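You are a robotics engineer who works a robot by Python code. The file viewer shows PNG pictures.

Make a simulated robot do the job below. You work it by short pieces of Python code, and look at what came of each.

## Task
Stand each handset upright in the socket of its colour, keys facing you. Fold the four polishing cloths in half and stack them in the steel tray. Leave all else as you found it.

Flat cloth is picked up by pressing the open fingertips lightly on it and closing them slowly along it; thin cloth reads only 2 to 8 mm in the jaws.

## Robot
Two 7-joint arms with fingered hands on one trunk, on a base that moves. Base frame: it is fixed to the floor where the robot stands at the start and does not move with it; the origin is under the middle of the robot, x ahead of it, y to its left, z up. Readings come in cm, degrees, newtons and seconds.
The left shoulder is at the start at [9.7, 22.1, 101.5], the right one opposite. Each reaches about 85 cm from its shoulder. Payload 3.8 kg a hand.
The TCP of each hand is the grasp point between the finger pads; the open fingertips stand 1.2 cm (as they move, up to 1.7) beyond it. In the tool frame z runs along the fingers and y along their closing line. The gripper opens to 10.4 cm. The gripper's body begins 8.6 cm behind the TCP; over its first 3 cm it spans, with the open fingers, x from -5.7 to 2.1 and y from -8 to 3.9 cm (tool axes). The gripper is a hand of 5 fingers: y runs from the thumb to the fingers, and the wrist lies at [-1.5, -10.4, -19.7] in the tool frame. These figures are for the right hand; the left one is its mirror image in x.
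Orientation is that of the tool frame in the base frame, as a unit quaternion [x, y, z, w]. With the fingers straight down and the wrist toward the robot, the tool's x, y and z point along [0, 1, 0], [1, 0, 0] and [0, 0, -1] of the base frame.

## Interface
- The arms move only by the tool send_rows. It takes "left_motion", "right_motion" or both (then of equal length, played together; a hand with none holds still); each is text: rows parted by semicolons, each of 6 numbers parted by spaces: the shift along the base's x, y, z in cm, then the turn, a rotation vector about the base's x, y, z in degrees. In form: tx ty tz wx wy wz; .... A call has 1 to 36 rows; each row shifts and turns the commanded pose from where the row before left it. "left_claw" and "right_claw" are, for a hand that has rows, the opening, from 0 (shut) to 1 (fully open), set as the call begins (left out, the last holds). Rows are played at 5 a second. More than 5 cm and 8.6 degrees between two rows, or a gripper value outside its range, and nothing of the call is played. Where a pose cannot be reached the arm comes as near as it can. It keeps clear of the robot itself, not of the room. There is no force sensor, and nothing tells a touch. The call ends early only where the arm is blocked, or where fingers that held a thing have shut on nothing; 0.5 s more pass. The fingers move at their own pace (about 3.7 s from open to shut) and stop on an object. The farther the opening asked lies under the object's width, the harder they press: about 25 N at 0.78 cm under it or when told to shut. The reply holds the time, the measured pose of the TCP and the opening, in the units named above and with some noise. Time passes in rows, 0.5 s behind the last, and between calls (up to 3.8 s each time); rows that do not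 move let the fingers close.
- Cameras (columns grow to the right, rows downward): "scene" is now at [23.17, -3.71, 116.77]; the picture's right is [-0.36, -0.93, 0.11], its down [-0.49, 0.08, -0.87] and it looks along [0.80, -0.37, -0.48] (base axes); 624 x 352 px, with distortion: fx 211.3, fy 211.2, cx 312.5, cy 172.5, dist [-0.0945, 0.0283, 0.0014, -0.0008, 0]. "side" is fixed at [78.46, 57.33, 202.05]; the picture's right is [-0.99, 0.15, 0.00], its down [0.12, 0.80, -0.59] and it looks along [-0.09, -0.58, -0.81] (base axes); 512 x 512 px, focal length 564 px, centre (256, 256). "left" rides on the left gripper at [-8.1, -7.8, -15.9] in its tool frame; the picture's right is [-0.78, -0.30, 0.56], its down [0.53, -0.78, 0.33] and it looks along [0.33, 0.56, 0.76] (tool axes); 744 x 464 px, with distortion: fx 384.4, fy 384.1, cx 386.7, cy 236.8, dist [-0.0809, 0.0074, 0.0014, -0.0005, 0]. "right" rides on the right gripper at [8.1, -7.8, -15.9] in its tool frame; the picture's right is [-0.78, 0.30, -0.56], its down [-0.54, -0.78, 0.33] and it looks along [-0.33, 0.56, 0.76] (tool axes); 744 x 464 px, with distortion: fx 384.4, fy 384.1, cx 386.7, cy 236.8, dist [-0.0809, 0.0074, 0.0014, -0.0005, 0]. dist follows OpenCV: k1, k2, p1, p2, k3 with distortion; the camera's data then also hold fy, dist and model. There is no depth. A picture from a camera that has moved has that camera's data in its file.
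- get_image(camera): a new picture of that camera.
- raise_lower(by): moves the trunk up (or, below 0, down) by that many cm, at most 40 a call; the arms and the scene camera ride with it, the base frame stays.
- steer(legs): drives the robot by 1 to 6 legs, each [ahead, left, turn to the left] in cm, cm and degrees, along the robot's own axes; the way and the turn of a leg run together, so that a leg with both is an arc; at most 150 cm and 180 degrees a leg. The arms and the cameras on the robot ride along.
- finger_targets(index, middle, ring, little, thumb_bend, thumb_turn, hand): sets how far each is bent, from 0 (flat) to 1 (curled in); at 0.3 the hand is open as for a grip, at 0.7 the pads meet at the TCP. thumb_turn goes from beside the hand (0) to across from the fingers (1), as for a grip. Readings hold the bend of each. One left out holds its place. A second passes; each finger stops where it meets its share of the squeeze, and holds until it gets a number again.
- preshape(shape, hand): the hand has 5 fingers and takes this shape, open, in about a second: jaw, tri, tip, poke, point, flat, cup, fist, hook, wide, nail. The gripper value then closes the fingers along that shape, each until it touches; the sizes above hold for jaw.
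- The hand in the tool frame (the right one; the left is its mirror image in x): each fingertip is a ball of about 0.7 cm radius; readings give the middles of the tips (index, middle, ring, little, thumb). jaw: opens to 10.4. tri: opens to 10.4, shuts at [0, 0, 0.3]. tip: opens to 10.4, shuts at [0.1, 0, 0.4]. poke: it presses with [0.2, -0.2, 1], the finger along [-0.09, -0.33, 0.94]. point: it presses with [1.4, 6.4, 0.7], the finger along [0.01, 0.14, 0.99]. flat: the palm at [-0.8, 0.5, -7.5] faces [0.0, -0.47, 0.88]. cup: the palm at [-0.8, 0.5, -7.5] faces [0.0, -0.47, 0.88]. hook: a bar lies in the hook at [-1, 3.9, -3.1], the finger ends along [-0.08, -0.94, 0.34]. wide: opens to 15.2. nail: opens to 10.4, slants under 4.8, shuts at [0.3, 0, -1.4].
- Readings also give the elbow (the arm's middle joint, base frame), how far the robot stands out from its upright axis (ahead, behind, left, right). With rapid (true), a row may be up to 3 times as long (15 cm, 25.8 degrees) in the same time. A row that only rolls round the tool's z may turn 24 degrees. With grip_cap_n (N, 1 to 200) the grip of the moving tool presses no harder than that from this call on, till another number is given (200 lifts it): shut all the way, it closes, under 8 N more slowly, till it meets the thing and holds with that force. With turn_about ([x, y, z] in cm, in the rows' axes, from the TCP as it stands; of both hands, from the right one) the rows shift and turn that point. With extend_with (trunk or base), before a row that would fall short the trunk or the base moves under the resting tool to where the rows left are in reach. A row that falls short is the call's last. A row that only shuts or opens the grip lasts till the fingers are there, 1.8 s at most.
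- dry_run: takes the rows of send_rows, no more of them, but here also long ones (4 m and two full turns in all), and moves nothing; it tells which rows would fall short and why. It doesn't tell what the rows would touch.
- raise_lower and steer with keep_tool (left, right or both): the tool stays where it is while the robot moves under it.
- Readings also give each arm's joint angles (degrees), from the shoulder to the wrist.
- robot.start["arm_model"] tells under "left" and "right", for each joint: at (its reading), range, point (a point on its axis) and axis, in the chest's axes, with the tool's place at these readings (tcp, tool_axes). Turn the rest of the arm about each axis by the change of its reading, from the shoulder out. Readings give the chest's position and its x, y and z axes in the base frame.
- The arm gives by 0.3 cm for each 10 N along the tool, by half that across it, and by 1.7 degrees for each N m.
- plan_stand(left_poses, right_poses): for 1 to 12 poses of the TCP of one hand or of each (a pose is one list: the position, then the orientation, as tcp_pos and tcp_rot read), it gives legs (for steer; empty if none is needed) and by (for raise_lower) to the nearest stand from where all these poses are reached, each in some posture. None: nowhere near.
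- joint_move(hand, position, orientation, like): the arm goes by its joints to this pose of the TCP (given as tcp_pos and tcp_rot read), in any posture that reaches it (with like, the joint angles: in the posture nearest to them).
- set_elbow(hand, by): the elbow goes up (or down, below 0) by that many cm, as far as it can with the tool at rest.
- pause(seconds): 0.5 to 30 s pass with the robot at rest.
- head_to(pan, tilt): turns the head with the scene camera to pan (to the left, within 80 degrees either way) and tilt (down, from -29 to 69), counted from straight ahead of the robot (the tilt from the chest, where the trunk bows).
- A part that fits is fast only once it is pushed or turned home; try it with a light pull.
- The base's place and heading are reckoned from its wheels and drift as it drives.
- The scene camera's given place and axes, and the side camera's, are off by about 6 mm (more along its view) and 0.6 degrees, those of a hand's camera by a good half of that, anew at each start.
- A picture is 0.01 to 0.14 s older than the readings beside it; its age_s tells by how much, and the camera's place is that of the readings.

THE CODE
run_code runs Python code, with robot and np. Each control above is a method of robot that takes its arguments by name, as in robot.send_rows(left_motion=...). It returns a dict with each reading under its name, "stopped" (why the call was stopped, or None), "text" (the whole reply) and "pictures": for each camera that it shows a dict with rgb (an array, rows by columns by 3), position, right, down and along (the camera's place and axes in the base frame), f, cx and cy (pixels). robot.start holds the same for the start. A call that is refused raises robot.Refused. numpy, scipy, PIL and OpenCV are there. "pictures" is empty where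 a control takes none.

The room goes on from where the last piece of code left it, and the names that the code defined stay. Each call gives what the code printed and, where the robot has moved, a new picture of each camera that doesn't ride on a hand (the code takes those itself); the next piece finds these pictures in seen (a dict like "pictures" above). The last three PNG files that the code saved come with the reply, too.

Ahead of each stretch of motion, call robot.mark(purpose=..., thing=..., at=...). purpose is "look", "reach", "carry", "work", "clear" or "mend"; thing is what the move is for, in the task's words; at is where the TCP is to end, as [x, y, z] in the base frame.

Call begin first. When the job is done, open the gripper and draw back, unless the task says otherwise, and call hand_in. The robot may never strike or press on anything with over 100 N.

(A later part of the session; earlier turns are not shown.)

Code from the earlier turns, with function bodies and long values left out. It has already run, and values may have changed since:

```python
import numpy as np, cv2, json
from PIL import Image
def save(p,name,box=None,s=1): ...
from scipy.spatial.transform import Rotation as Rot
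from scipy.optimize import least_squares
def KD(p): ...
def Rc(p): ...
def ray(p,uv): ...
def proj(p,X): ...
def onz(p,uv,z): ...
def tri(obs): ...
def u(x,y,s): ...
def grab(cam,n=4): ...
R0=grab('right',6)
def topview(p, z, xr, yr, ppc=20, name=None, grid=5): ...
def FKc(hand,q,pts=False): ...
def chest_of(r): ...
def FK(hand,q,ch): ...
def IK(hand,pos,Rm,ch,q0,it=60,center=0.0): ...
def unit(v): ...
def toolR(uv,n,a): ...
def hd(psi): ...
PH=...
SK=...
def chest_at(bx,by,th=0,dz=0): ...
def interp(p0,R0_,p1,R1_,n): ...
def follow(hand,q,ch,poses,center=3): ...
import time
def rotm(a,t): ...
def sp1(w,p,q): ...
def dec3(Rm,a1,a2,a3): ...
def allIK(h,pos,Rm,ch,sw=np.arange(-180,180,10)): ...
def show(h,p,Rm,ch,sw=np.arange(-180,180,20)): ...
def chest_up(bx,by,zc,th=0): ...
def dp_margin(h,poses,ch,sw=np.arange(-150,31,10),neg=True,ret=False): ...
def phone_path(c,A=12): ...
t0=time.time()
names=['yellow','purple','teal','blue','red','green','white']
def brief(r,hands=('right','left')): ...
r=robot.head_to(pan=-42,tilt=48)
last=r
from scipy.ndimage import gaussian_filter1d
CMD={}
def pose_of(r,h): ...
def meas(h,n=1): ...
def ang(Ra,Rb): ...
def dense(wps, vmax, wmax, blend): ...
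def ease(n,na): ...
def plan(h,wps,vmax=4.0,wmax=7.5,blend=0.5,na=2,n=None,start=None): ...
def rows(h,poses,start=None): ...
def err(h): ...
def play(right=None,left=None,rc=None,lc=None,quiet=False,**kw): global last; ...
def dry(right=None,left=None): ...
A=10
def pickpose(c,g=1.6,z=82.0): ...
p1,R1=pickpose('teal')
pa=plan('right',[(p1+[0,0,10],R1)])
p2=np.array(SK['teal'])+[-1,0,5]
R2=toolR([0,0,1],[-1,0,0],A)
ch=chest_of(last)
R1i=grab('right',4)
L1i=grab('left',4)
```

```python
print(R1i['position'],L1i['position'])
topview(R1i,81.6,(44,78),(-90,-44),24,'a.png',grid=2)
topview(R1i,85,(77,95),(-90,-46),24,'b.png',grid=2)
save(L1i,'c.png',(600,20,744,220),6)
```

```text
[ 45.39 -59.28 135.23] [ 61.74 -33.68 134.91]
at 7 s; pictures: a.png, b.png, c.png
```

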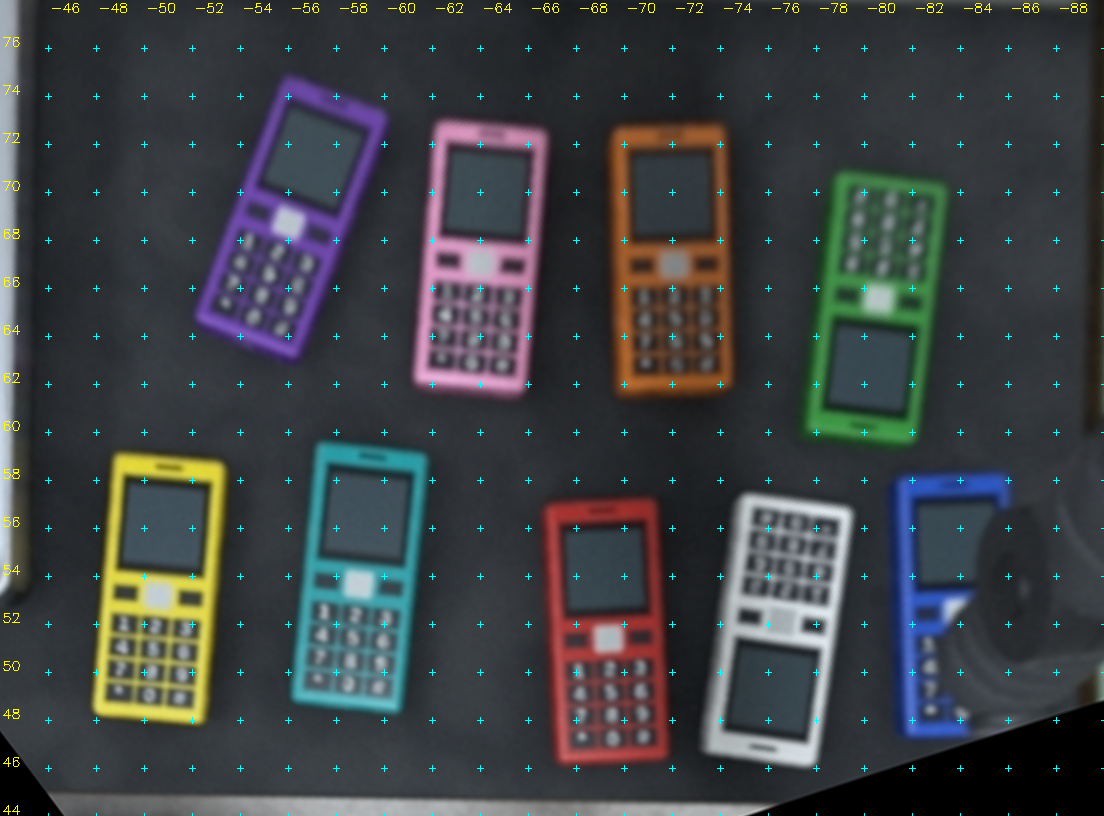

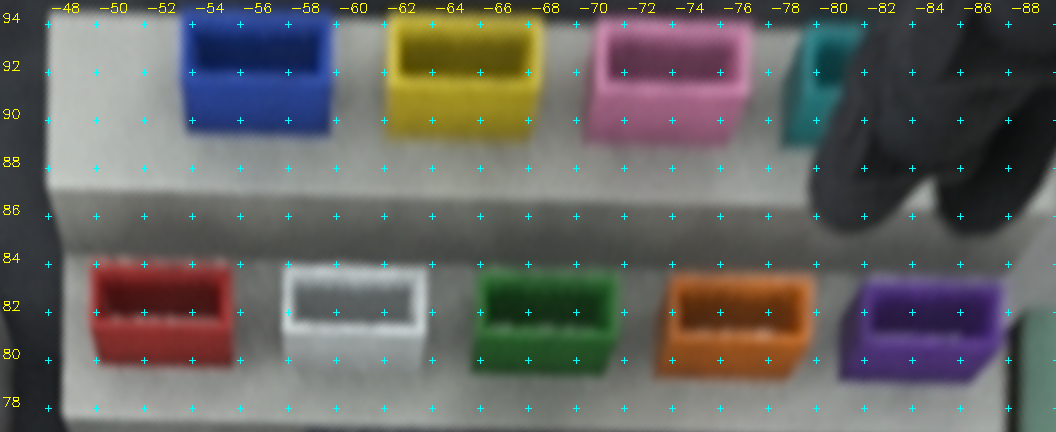

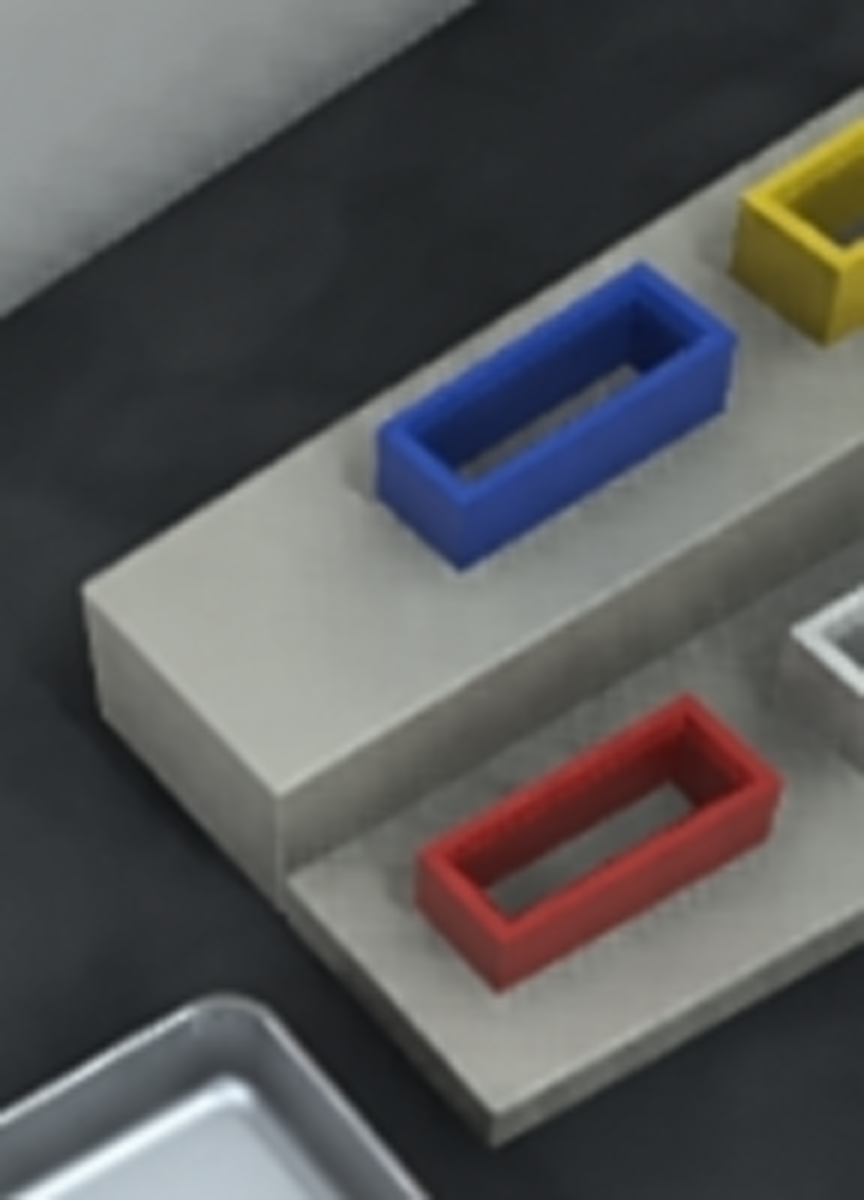

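```python
PH={'yellow':(53.5,-50.67,-4.4),'teal':(53.96,-59.0,-5.7),'red':(51.7,-69.25,2.6),'white':(51.8,-76.4,171.8),'blue':(52.8,-83.8,2.3),
    'purple':(68.96,-56.2,-20.5),'pink':(67.25,-64.04,-4.5),'orange':(67.2,-72.0,1.5),'green':(65.25,-80.5,172.9)}
p1,R1=pickpose('teal',g=1.6,z=82)
robot.mark(purpose='reach',thing='teal handset',at=p1.round(1).tolist())
last=robot.preshape(shape='tri',hand='right'); print(last['right_fingertips'],last['right_bend'])
pa=plan('right',[(p1+[0,0,5],R1)])
r=play(pa,rc=0.6)
print(r['right_fingertips'],r['right_bend'],r['right_elbow'],r['chest position'])
Ra=grab('right',4); save(Ra,'a.png',None,1.8)
```

```text
[[0.8, 5.81, 0.33], [-0.84, 5.95, 0.34], [-2.59, -0.77, -5.01], [-3.73, -1.02, -5.45], [-0.03, -5.91, 0.14]] [0.31, 0.3, 0.92, 0.92, 0.3, 0.97]
t=11.1 right 15 rows; at [55.59, -59.19, 86.94] err [ 0.04 -0.03 -0.06] [-0.   0.2 -0.2] open 6.26 q [  65.   64.  -79.  112.   57. -115.  139.]
[[0.89, 3.79, 0.45], [-0.88, 3.77, 0.41], [-2.45, -0.68, -5.46], [-3.69, -0.77, -6.22], [-0.06, -3.94, 0.28]] [0.46, 0.46, 0.95, 0.96, 0.46, 0.99] [35.43, -71.3, 113.41] [17.51, -24.39, 120.92]
at 11 s; pictures: scene, side, a.png
```

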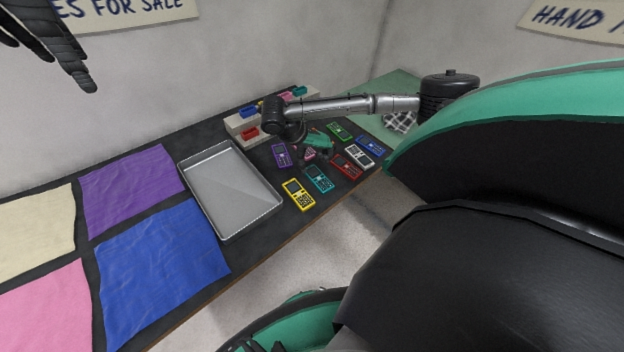

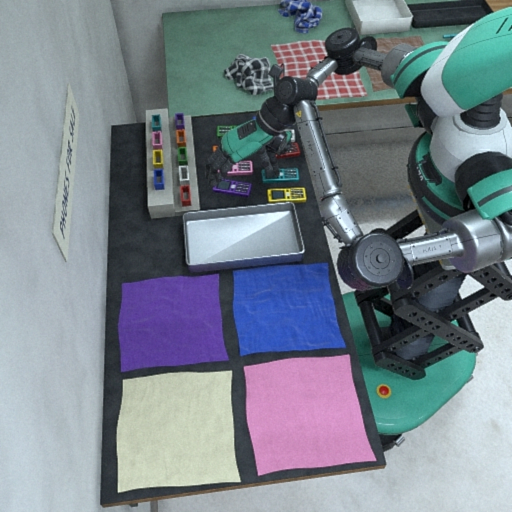

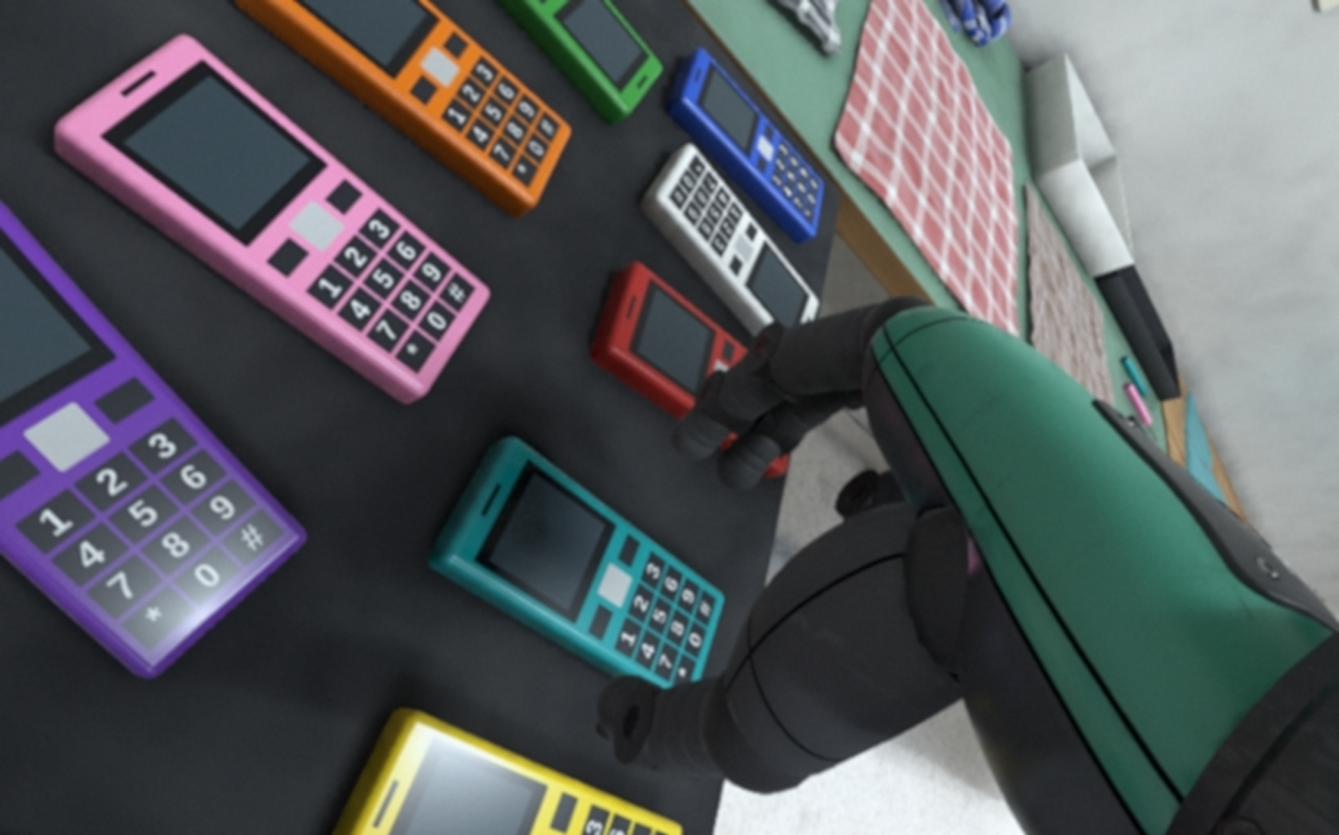

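```python
im=topview(Ra,81.6,(46,76),(-76,-50),36,None,grid=2)
Image.fromarray(im).save('a.png')
# fingertips overlay
def overlay(p,pts=(),segs=(),s=2,box=None,name=None,col=(255,255,0)):
    im=cv2.resize(np.ascontiguousarray(p['rgb']),None,fx=s,fy=s,interpolation=cv2.INTER_CUBIC)
    f=lambda uv:tuple(np.round(((uv+.5)*s-.5)*16).astype(int).tolist())
    for X,rad in pts:
        d=(X-p['position'])@Rc(p)[2]
        cv2.circle(im,f(proj(p,X)),int(16*s*p['f']*rad/d),col,1,cv2.LINE_AA,4)
    for a,b in segs:
        uv=proj(p,np.linspace(a,b,6))
        for k in range(5): cv2.line(im,f(uv[k]),f(uv[k+1]),col,1,cv2.LINE_AA,4)
    if box: im=im[int(box[1]*s):int(box[3]*s),int(box[0]*s):int(box[2]*s)]
    if name: Image.fromarray(im).save(name)
    return im
def tips(r,h):
    p,Rm=pose_of(r,h); return p+np.array(r[h+'_fingertips'])@Rm.T
overlay(Ra,[(X,0.7) for X in tips(last,'right')],s=4,box=(230,180,520,464),name='b.png')
print(tips(last,'right'))
```

```text
[[ 55.99 -63.04  86.34]
 [ 54.27 -62.84  86.7 ]
 [ 54.23 -58.36  92.75]
 [ 53.15 -58.16  93.72]
 [ 55.88 -55.26  86.67]]
at 11 s; pictures: a.png, b.png
```

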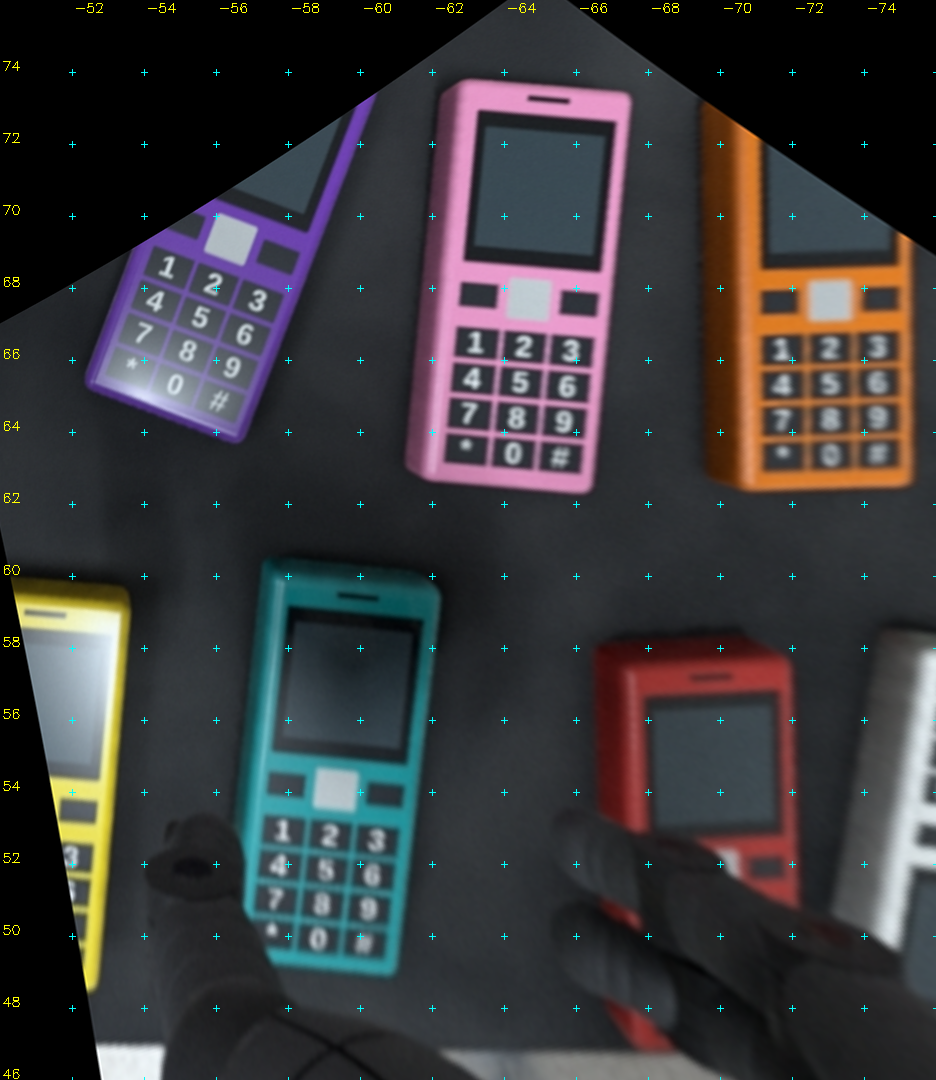

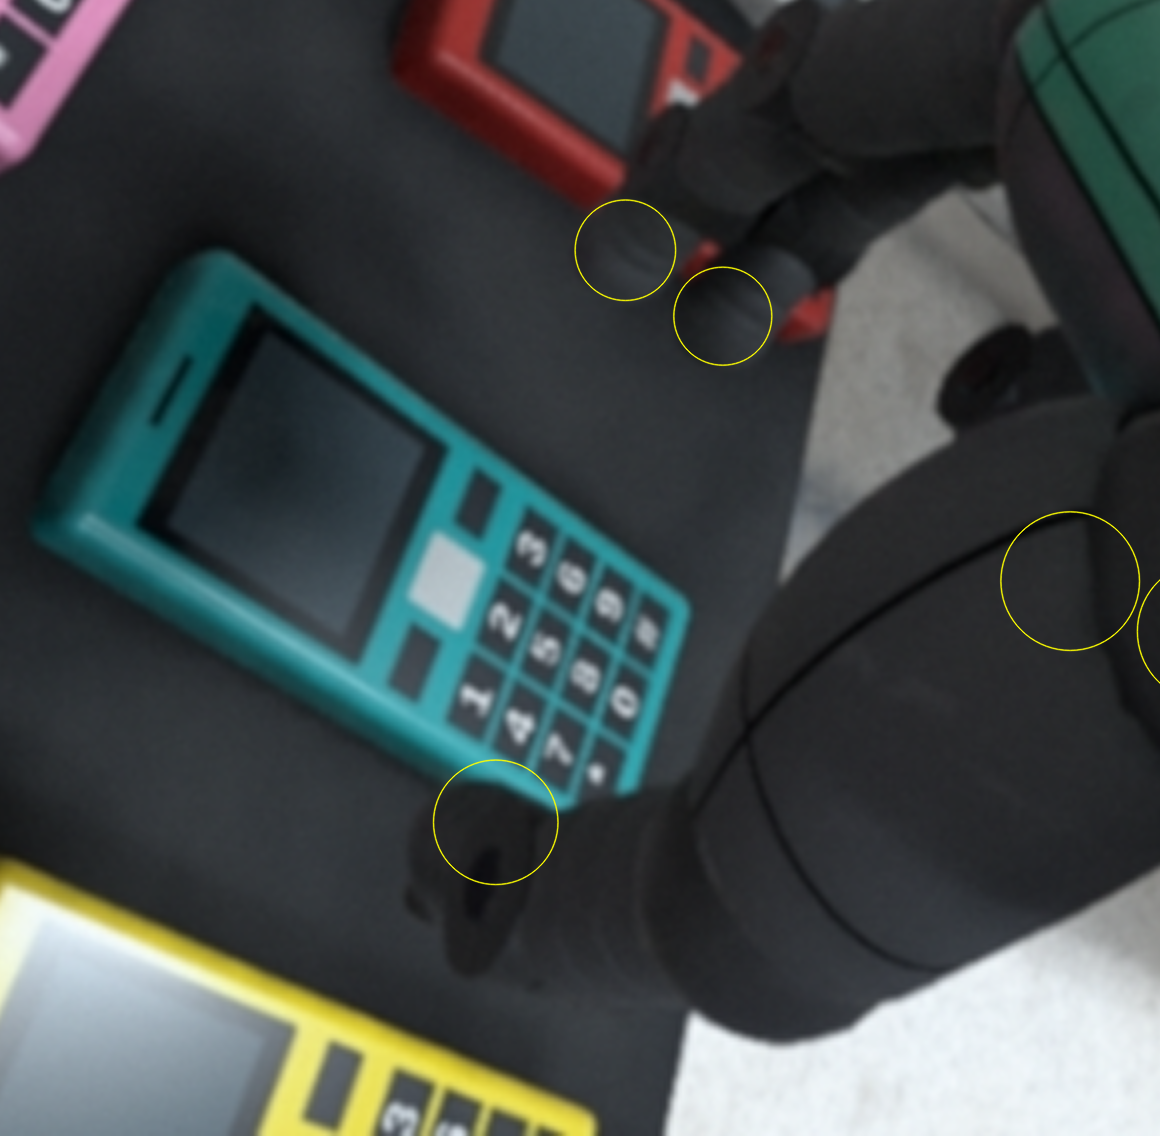

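```python
from scipy.ndimage import map_coordinates,gaussian_filter
def phoneT(x,y,psi,z=81.6):
    uu=hd(psi);return np.array([x,y,z]),np.c_[uu,np.cross([0,0,1],uu),[0,0,1]]   # axes: top, left, normal ; origin face centre
def rect(p,T,ppc=60,ur=(-6.2,6.2),vr=(-3.2,3.2)):
    us=np.arange(ur[1],ur[0],-1/ppc);vs=np.arange(vr[1],vr[0],-1/ppc);V,U=np.meshgrid(vs,us)
    uv=proj(p,T[0]+np.c_[U.ravel(),V.ravel()]@T[1][:,:2].T).astype(np.float32)
    return cv2.remap(np.ascontiguousarray(p['rgb']),uv[:,0].reshape(U.shape),uv[:,1].reshape(U.shape),cv2.INTER_CUBIC)
Tp=phoneT(68.0,-64.72,-4.4)
im=rect(Ra,Tp,80)
g=im.max(2).astype(float)
us=np.arange(6.2,-6.2,-1/80);vs=np.arange(3.2,-3.2,-1/80)
def edges1(prof,ax,th=1.5):
    d=np.gradient(gaussian_filter1d(prof,1.5)); out=[]
    for i in range(2,len(d)-2):
        if abs(d[i])>th and abs(d[i])>=np.abs(d[max(0,i-3):i+4]).max():
            a,b,c=np.abs(d[i-1:i+2]);o=0.5*(a-c)/(a-2*b+c); out.append((round(float(np.interp(i+o,np.arange(len(ax)),ax)),3),int(np.sign(d[i]))))
    return out
for v0 in(1.72,0.42,0.0,-1.72):
    j=np.abs(vs-v0)<0.06; print('v',v0,edges1(g[:,j].mean(1),us))
for u0 in(5.2,4.5,1.2,-0.3,-1.35,-4.9):
    i=np.abs(us-u0)<0.06; print('u',u0,edges1(g[i].mean(0),vs))
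Image.fromarray(np.hstack([im,rect(Ra,phoneT(54.4,-59.36,-5.7),80)])).save('a.png')
```

```text
v 1.72 [(5.671, 1), (4.837, -1), (0.621, 1), (0.03, -1), (-0.622, 1), (-1.21, -1), (-2.044, 1), (-2.216, -1), (-2.634, 1), (-2.787, -1), (-3.024, 1), (-3.195, -1), (-3.412, -1), (-4.021, 1), (-4.195, -1), (-5.001, 1), (-5.538, -1)]
v 0.42 [(5.662, 1), (5.341, -1), (5.195, 1), (4.825, -1), (4.393, 1), (1.052, -1), (0.616, 1), (0.276, -1), (-0.878, 1), (-1.224, -1), (-2.052, 1), (-2.226, -1), (-3.03, 1), (-3.208, -1), (-4.029, 1), (-4.212, -1), (-5.009, 1), (-5.548, -1)]
v 0.0 [(5.66, 1), (5.336, -1), (5.197, 1), (4.821, -1), (4.389, 1), (1.05, -1), (0.614, 1), (0.278, -1), (-0.882, 1), (-1.211, -1), (-1.329, 1), (-1.463, -1), (-1.562, 1), (-1.684, -1), (-1.794, 1), (-1.925, -1), (-2.054, 1), (-2.216, -1), (-2.323, 1), (-2.429, -1), (-2.53, 1), (-2.65, -1), (-2.762, 1), (-2.905, -1), (-3.038, 1), (-3.203, -1), (-3.323, 1), (-3.902, -1), (-4.037, 1), (-4.202, -1), (-4.323, 1), (-4.876, -1), (-5.015, 1), (-5.554, -1)]
v -1.72 [(5.642, 1), (4.806, -1), (4.377, 1), (0.599, 1), (0.005, -1), (-0.649, 1), (-1.238, -1), (-2.063, 1), (-2.244, -1), (-3.048, 1), (-3.229, -1), (-4.043, 1), (-4.225, -1), (-5.031, 1), (-5.571, -1)]
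u 5.2 [(3.064, -1), (2.853, 1), (2.408, 1), (0.483, -1), (-0.683, 1), (-2.39, -1)]
u 4.5 [(3.089, -1), (2.919, 1), (2.436, 1), (1.838, -1), (-2.016, 1), (-2.37, -1)]
u 1.2 [(2.988, 1), (2.497, 1), (1.901, -1), (1.647, 1), (-1.676, -1), (-1.936, 1), (-2.288, -1)]
u -0.3 [(2.999, 1), (2.528, 1), (2.437, 1), (1.929, -1), (0.897, 1), (0.611, -1), (-0.587, 1), (-0.866, -1), (-1.897, 1), (-2.259, -1)]
u -1.35 [(3.038, 1), (2.553, 1), (2.436, 1), (1.957, -1), (1.518, 1), (1.294, -1), (0.779, 1), (0.611, -1), (0.218, 1), (-0.108, -1), (-0.529, 1), (-0.713, -1), (-1.119, 1), (-1.41, -1), (-1.866, 1), (-2.221, -1)]
u -4.9 [(3.11, 1), (2.606, 1), (2.03, -1), (0.865, 1), (0.683, -1), (0.255, 1), (-0.01, -1), (-0.444, 1), (-0.633, -1), (-0.954, 1), (-1.085, -1), (-1.182, 1), (-1.319, -1), (-1.779, 1), (-2.135, -1)]
at 11 s; pictures: a.png
```

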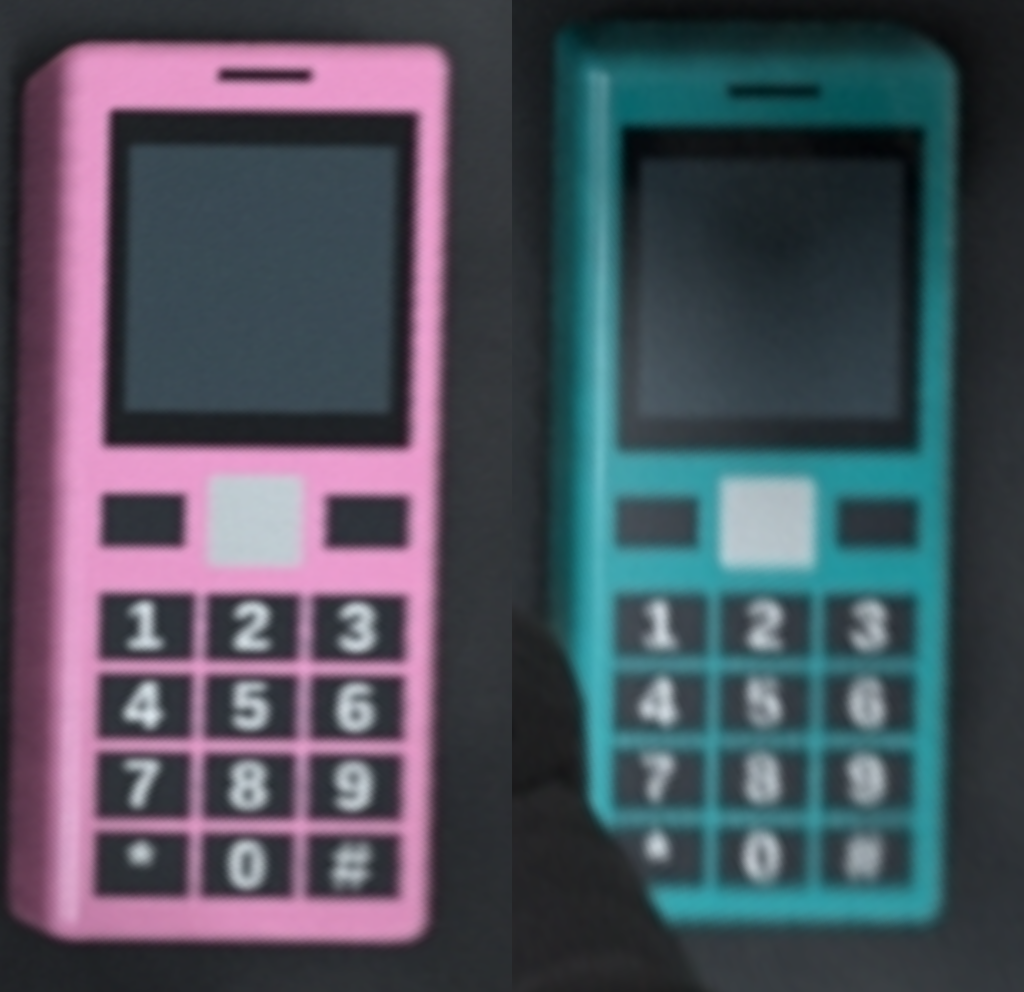

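```python
PPC=50; UR=(-5.6,5.6);VR=(-2.4,2.4)
TUs=np.arange(UR[1],UR[0],-1/PPC);TVs=np.arange(VR[1],VR[0],-1/PPC)
TV,TU=np.meshgrid(TVs,TUs)
def feat(rgb): return rgb.astype(np.float32).max(2)
def sample(g,p,T,U,V):
    uv=proj(p,T[0]+np.c_[U.ravel(),V.ravel()]@T[1][:,:2].T)
    return map_coordinates(g,[uv[:,1],uv[:,0]],order=1,mode='nearest').reshape(U.shape),uv
def lnorm(im,s):
    m=cv2.GaussianBlur(im.astype(np.float32),(0,0),s);d=im-m
    return d/np.sqrt(cv2.GaussianBlur((d*d).astype(np.float32),(0,0),2*s)+15.)
# first template: the pink face, sheared straight and centred
k=11.21/11.0
Ut=TU*k+0.057+0.008*TV; Vt=TV*k+0.005-0.0205*TU
TEM=sample(feat(Ra['rgb']),Ra,Tp,Ut,Vt)[0]
def homog(p,T,mask=None,blurs=(0.16,0.07),tem=None):
    tem=TEM if tem is None else tem
    g=feat(p['rgb']); im,uv=sample(g,p,T,TU,TV)
    m=(np.abs(TU)<5.25)&(np.abs(TV)<2.12)
    H,W=g.shape; m&=((uv[:,0]>2)&(uv[:,0]<W-3)&(uv[:,1]>2)&(uv[:,1]<H-3)).reshape(TU.shape)
    if mask is not None: m&=mask
    Hm=np.eye(3,dtype=np.float32)
    for b in blurs:
        a=lnorm(cv2.GaussianBlur(tem.astype(np.float32),(0,0),b*PPC),0.5*PPC).astype(np.float32);c=lnorm(cv2.GaussianBlur(im.astype(np.float32),(0,0),b*PPC*0.9),0.5*PPC).astype(np.float32)
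        cc,Hm=cv2.findTransformECC(a,c,Hm,cv2.MOTION_HOMOGRAPHY,(3,60,1e-5),m.astype(np.uint8),1)
    G=np.array([(a,b) for a in(4.6,2.5,0.5,-2,-4.6) for b in(-1.8,1.8)])
    px=np.c_[(VR[1]-G[:,1])*PPC,(UR[1]-G[:,0])*PPC]
    ok=m[px[:,1].astype(int),px[:,0].astype(int)]
    q=cv2.perspectiveTransform(px[None].astype(np.float64),Hm.astype(np.float64))[0]
    G2=np.c_[UR[1]-q[:,1]/PPC,VR[1]-q[:,0]/PPC]
    return G[ok],proj(p,T[0]+G2@T[1][:,:2].T)[ok],cc
OBS=[]
for c,(x,y,psi) in PH.items():
    if c!='blue':
        G,uv,cc=homog(R1i,phoneT(x,y,psi)); OBS.append((0,c,G,uv)); print('far',c,round(cc,2),end='; ')
init={'pink':(68.06,-64.72,-4.6),'teal':(54.4,-59.36,-5.7),'orange':(67.95,-73.05,1.5),'purple':(69.6,-56.5,-20.5),'green':(65.9,-81.9,172.9),'blue':(53.0,-85.2,2.3),'white':(52,-77.5,171.8)}
for c,(x,y,psi) in init.items():
    try:
        G,uv,cc=homog(Ra,phoneT(x,y,psi),blurs=(0.3,0.16,0.07)); print('near',c,round(cc,2),len(G),end='; ')
        if cc>0.75: OBS.append((1,c,G,uv))
    except Exception as e: print('near',c,'fail',end='; ')
def corr(p,d):
    q=dict(p);Rm=Rot.from_rotvec(np.radians(d[3:6])).as_matrix()
    q['position']=p['position']+d[:3]
    for k in('right','down','along'): q[k]=Rm@p[k]
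    return q
cs=list(PH)
def res(x):
    cams=[corr(R1i,x[0:6]),corr(Ra,x[6:12])]; su,sv,z,e1,e2=x[12:17]; o=[]
    for ci,c,G,uv in OBS:
        i=17+3*cs.index(c);T=phoneT(*x[i:i+3],z)
        Gu=G[:,0]*su+e1*(G[:,0]**2-25)/25; Gv=G[:,1]*sv*(1+e2*G[:,0]/5)
        o.append(((proj(cams[ci],T[0]+np.c_[Gu,Gv]@T[1][:,:2].T)-uv)/0.3).ravel())
    o.append(x[:12]/np.array([.4]*3+[.6]*3+[.4]*3+[.6]*3)); o.append([(x[17+3*cs.index('blue')+2]-2.3)*.01])
    return np.concatenate(o)
x0=np.r_[np.zeros(12),1,1,81.6,0,0,np.ravel([PH[c] for c in cs])]
s=least_squares(res,x0,loss='soft_l1'); x=s.x
print('\nrms',np.sqrt(np.mean(s.fun**2))*.3); print(x[:6],x[6:12]); print(np.round(x[12:17],4).tolist()); print({c:x[17+3*i:20+3*i].round(2).tolist() for i,c in enumerate(cs)})
Image.fromarray(TEM.astype(np.uint8)).save('a.png')
```

```text
far yellow 0.97; far teal 0.92; far red 0.92; far white 0.92; far purple 0.88; far pink 0.94; far orange 0.91; far green 0.83; near pink 1.0 10; near teal 0.92 10; near orange 0.99 7; near purple 0.91 6; near green 0.94 5; near blue 0.78 10; near white 0.84 10; 
rms 0.17926962980872374
[ 0.54  0.21  0.28 -0.68  0.72  0.03] [-0.54 -0.21 -0.28 -0.07  1.31  0.04]
[0.9723, 0.9728, 82.1877, -0.0243, -0.0063]
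{'yellow': [53.32, -51.12, -4.83], 'teal': [53.79, -59.4, -5.82], 'red': [51.57, -69.7, 2.99], 'white': [51.68, -76.84, 171.97], 'blue': [52.7, -84.31, 2.51], 'purple': [68.6, -56.59, -20.78], 'pink': [67.03, -64.41, -4.75], 'orange': [67.01, -72.39, 1.86], 'green': [65.01, -80.83, 173.19]}
at 11 s; pictures: a.png
```

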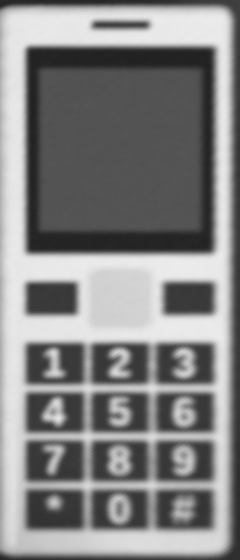

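```python
# rebuild the template from the corrected near view, true size
Rac=corr(Ra,x[6:12]); i=17+3*cs.index('pink')
TEM=sample(feat(Ra['rgb']),Rac,phoneT(*x[i:i+3],x[14]),TU,TV)[0]
gq=TEM
print('u',edges1(gq[:,np.abs(TVs-0.42)<.06].mean(1),TUs,2)); 
for u0 in(4.5,1.2,-0.3,-4.8): print(u0,edges1(gq[np.abs(TUs-u0)<.06].mean(0),TVs,2))
def pnp(p,T,G,uv):
    def Tx(x): return T[0]+x[:3],Rot.from_rotvec(np.radians(x[3:])).as_matrix()@T[1]
    def f(x):
        t=Tx(x);return (proj(p,t[0]+G@t[1][:,:2].T)-uv).ravel()
    s=least_squares(f,np.zeros(6));return Tx(s.x),np.sqrt(np.mean(s.fun**2))
def fitphone(p,T,mask=None,it=2,blurs=(0.3,0.16,0.07)):
    for k in range(it):
        G,uv,cc=homog(p,T,mask,blurs if k==0 else(0.12,0.06)); T,rms=pnp(p,T,G,uv)
    return T,cc,rms
def descT(T): 
    return 'c=%s top=%s normal=%s psi=%.1f'%(T[0].round(2),T[1][:,0].round(3).tolist(),T[1][:,2].round(3).tolist(),np.degrees(np.arctan2(T[1][1,0],T[1][0,0])))
for c in('teal','pink'):
    T,cc,rms=fitphone(Ra,phoneT(*init[c],82)); print(c,descT(T),cc,rms)
def enh(p,gam=0.5,gain=1.0):
    q=dict(p);q['rgb']=np.clip(255*(p['rgb']/255.*gain)**gam,0,255).astype(np.uint8);return q
def stretch(p,lo=15,hi=80):
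    q=dict(p);q['rgb']=np.clip((p['rgb'].astype(float)-lo)/(hi-lo)*255,0,255).astype(np.uint8);return q
overlay(stretch(Ra),[(X,0.7) for X in tips(last,'right')],s=5,box=(310,200,470,440),name='a.png')
overlay(enh(R0),[(X,0.7) for X in tips(robot.start,'right')],s=4,box=(290,160,520,464),name='b.png')
```

```text
u [(5.329, 1), (5.037, -1), (4.891, 1), (4.546, -1), (4.137, 1), (0.971, -1), (0.552, 1), (0.245, -1), (-0.884, 1), (-1.199, -1), (-1.993, 1), (-2.165, -1), (-2.933, 1), (-3.107, -1), (-3.893, 1), (-4.071, -1), (-4.843, 1), (-5.362, -1)]
4.5 [(2.344, 1), (1.832, -1), (-1.84, 1), (-2.17, -1)]
1.2 [(2.339, 1), (1.839, -1), (1.593, 1), (-1.578, -1), (-1.831, 1), (-2.165, -1)]
-0.3 [(2.326, 1), (1.842, -1), (0.848, 1), (0.594, -1), (-0.59, 1), (-0.838, -1), (-1.83, 1), (-2.169, -1)]
-4.8 [(2.326, 1), (1.853, -1), (0.735, 1), (0.551, -1), (-0.53, 1), (-0.712, -1), (-1.831, 1), (-2.161, -1)]
teal c=[ 54.78 -59.16  82.18] top=[0.995, -0.1, 0.027] normal=[-0.026, 0.004, 1.0] psi=-5.7 0.9104530072462429 0.12076681732888801
pink c=[ 67.99 -64.18  82.47] top=[0.996, -0.083, 0.023] normal=[-0.023, -0.0, 1.0] psi=-4.8 0.9997562508374516 0.005657518870102531
at 11 s; pictures: a.png, b.png
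```

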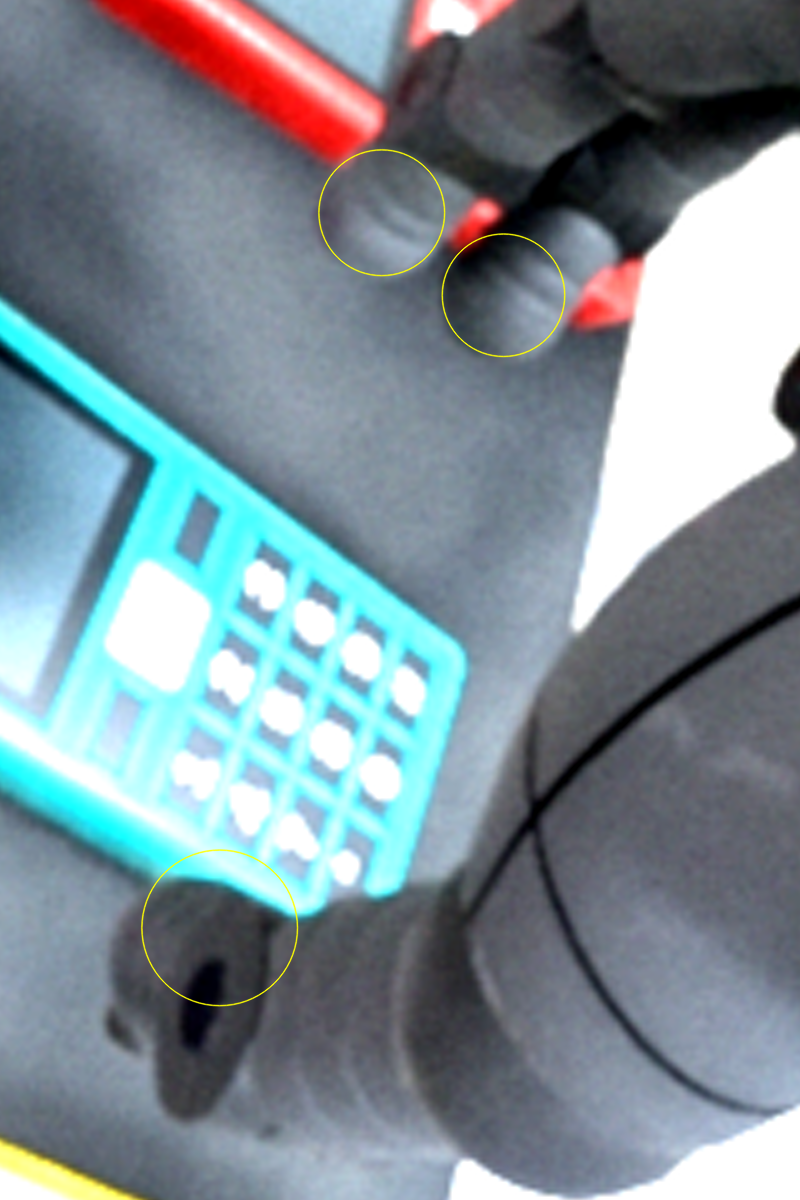

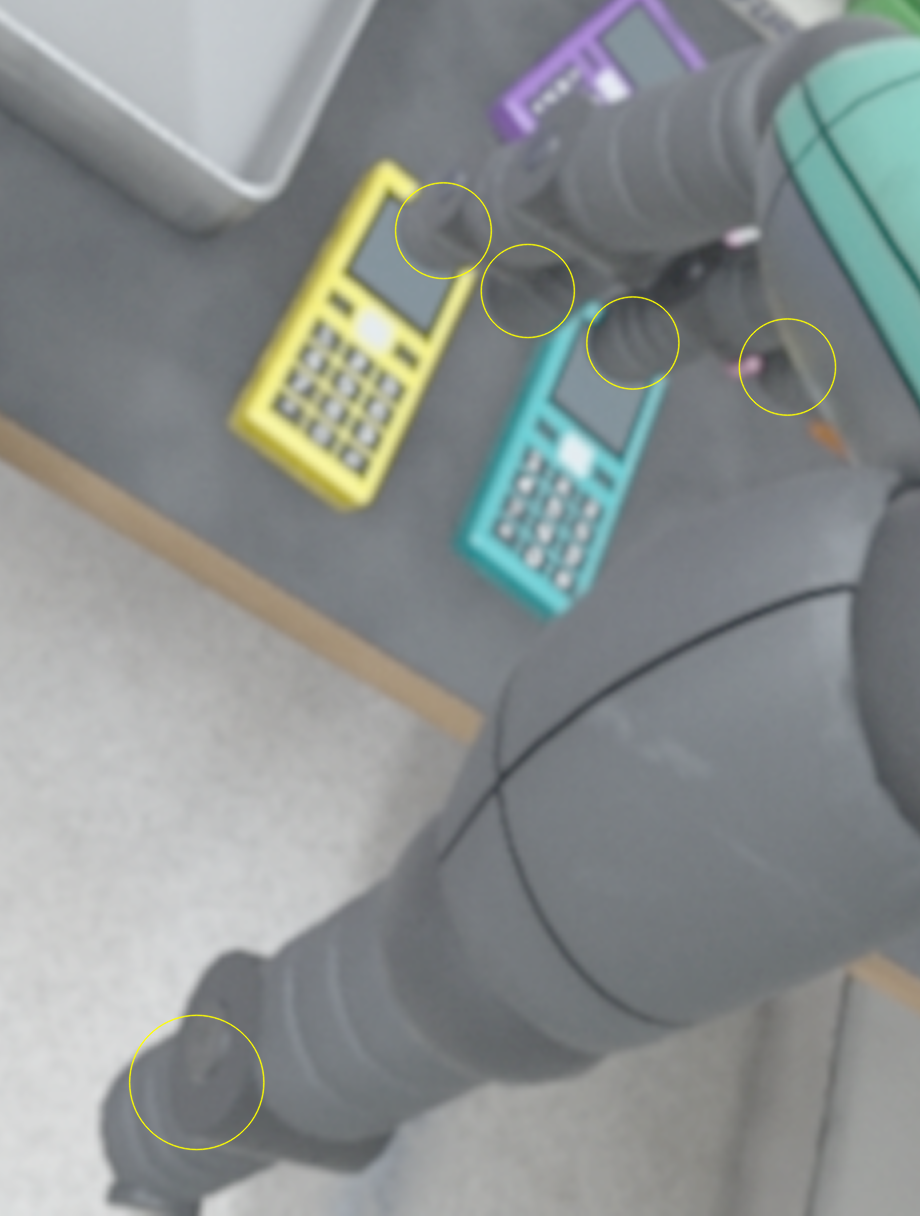

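```python
Tt,cc,rms=fitphone(Ra,phoneT(*init['teal'],82))
A=6
psi=np.degrees(np.arctan2(Tt[1][1,0],Tt[1][0,0]))
e=err('right')[0]
pg=Tt[0]+1.6*hd(psi); pg[2]=82.05; Rg=toolR(hd(psi),[0,0,1],A)
r=play(plan('right',[(pg+[0,0,2],Rg),(pg,Rg)],vmax=1.6))
Rb=grab('right',4)
T,cc,rms=fitphone(Rb,Tt); print(descT(T),cc,rms)
def inphone(T,r,h='right'): return ((tips(r,h)-T[0])@T[1]).round(2)
print(inphone(T,last)[[0,1,4]],last['right_bend'])
overlay(enh(Rb,0.7),[(X,0.7) for X in tips(last,'right')[[0,1,4]]],s=3,box=(150,100,560,464),name='a.png')
```

```text
t=12.5 right 6 rows; at [56.48, -59.37, 82.06] err [ 0.11 -0.05  0.01] [ 0.  -0.  -0.1] open 6.26 q [  60.   62.  -81.  109.   50. -108.  142.]
c=[ 54.67 -59.06  82.14] top=[0.994, -0.102, 0.032] normal=[-0.032, 0.002, 0.999] psi=-5.9 0.651541328941118 0.19045576843908782
[[ 2.65 -3.91 -0.7 ]
 [ 0.9  -3.89 -0.42]
 [ 1.73  3.82 -0.41]] [0.46, 0.46, 0.95, 0.96, 0.46, 0.99]
at 13 s; pictures: scene, side, a.png
```

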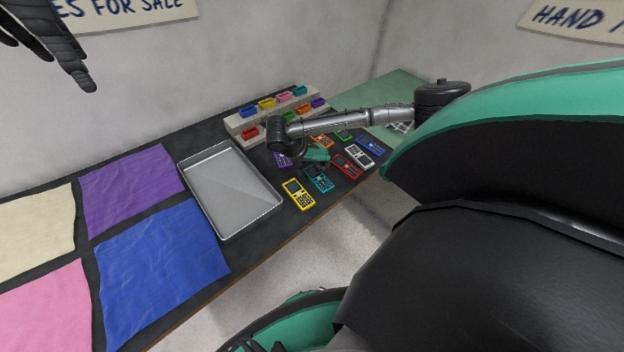

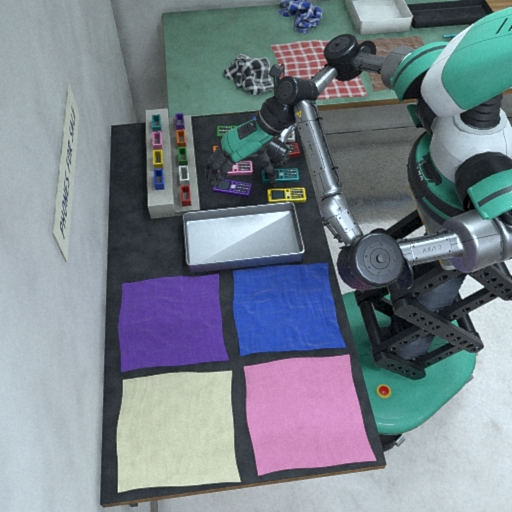

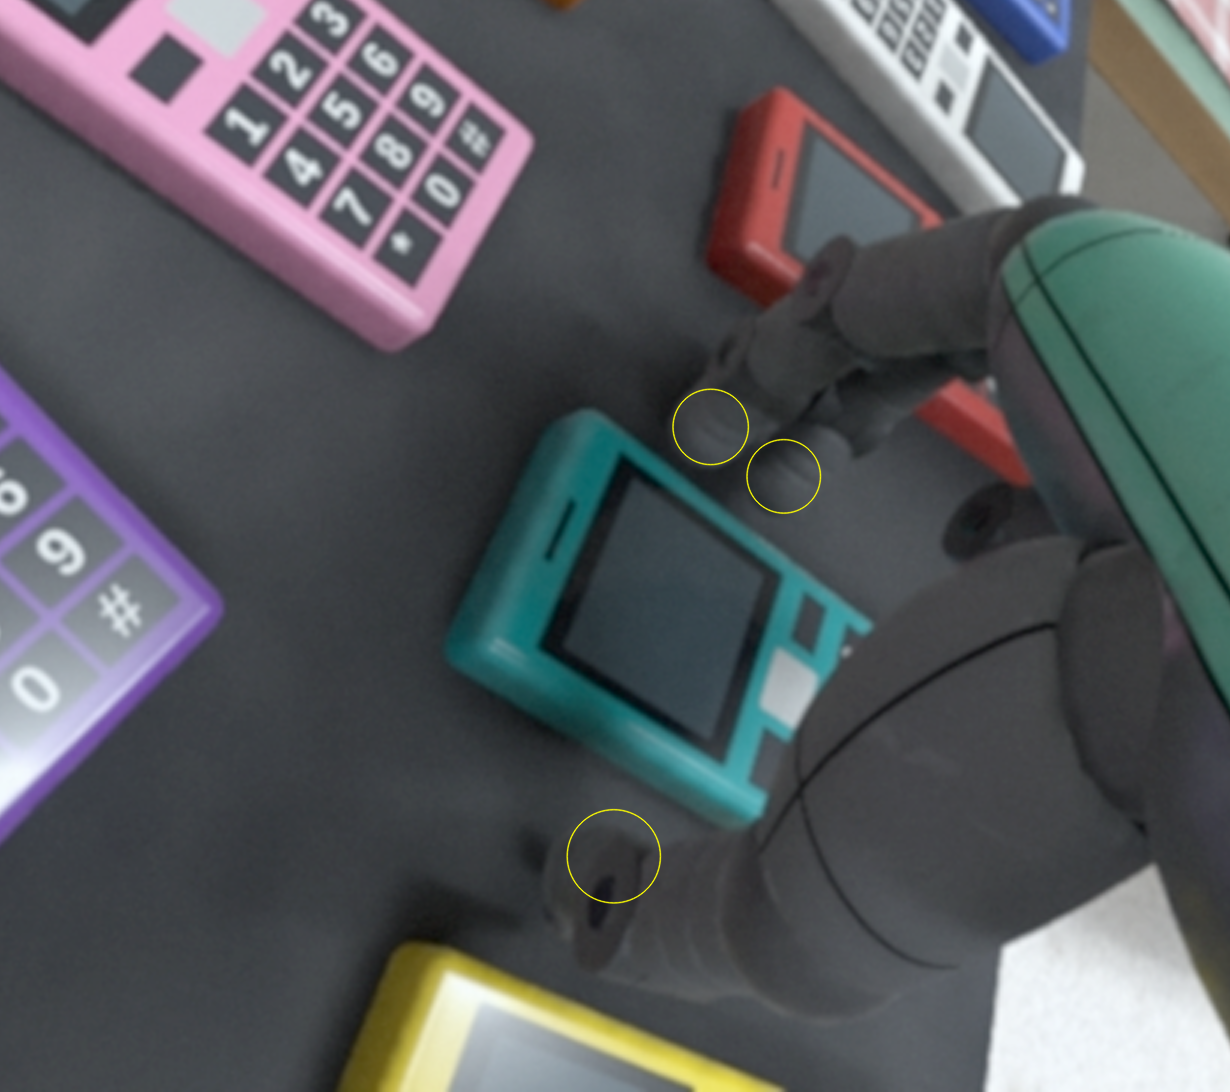

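```python
def boxsegs(T,ur,vr,nr):
    c=lambda a,b,n:T[0]+T[1]@[a,b,n]; s=[]
    for n in nr:
        for a in ur:s.append((c(a,vr[0],n),c(a,vr[1],n)))
        for b in vr:s.append((c(ur[0],b,n),c(ur[1],b,n)))
    for a in ur:
        for b in vr:s.append((c(a,b,nr[0]),c(a,b,nr[1])))
    return s
def phsegs(T,t=1.4): return boxsegs(T,(-5.35,5.35),(-2.25,2.25),(0,-t))
mtop=TU>-0.9
T,cc,rms=fitphone(Rb,Tt,mask=TU>0.2+0*TV); print(descT(T),cc,rms)
Tk,cc,rms=fitphone(Rb,phoneT(67.99,-64.18,-4.8,82.47),mask=TU<0.8);print(descT(Tk),cc,rms)
Tr,cc,rms=fitphone(Ra,phoneT(67.99,-64.18,-4.8,82.47))
overlay(enh(Rb,0.7),segs=phsegs(T)+phsegs(Tk),s=4,box=(150,100,460,400),name='a.png')
overlay(enh(Ra,0.7),segs=phsegs(Tt)+phsegs(Tr),s=3,box=(10,0,420,400),name='b.png')
```

```text
c=[ 54.66 -59.06  82.17] top=[0.994, -0.104, 0.014] normal=[-0.014, 0.002, 1.0] psi=-6.0 0.9635701780588054 0.04054914973632487
c=[ 67.87 -64.11  82.4 ] top=[0.996, -0.085, 0.021] normal=[-0.021, -0.005, 1.0] psi=-4.9 0.9976601342977192 0.029878422733832982
at 13 s; pictures: a.png, b.png
```

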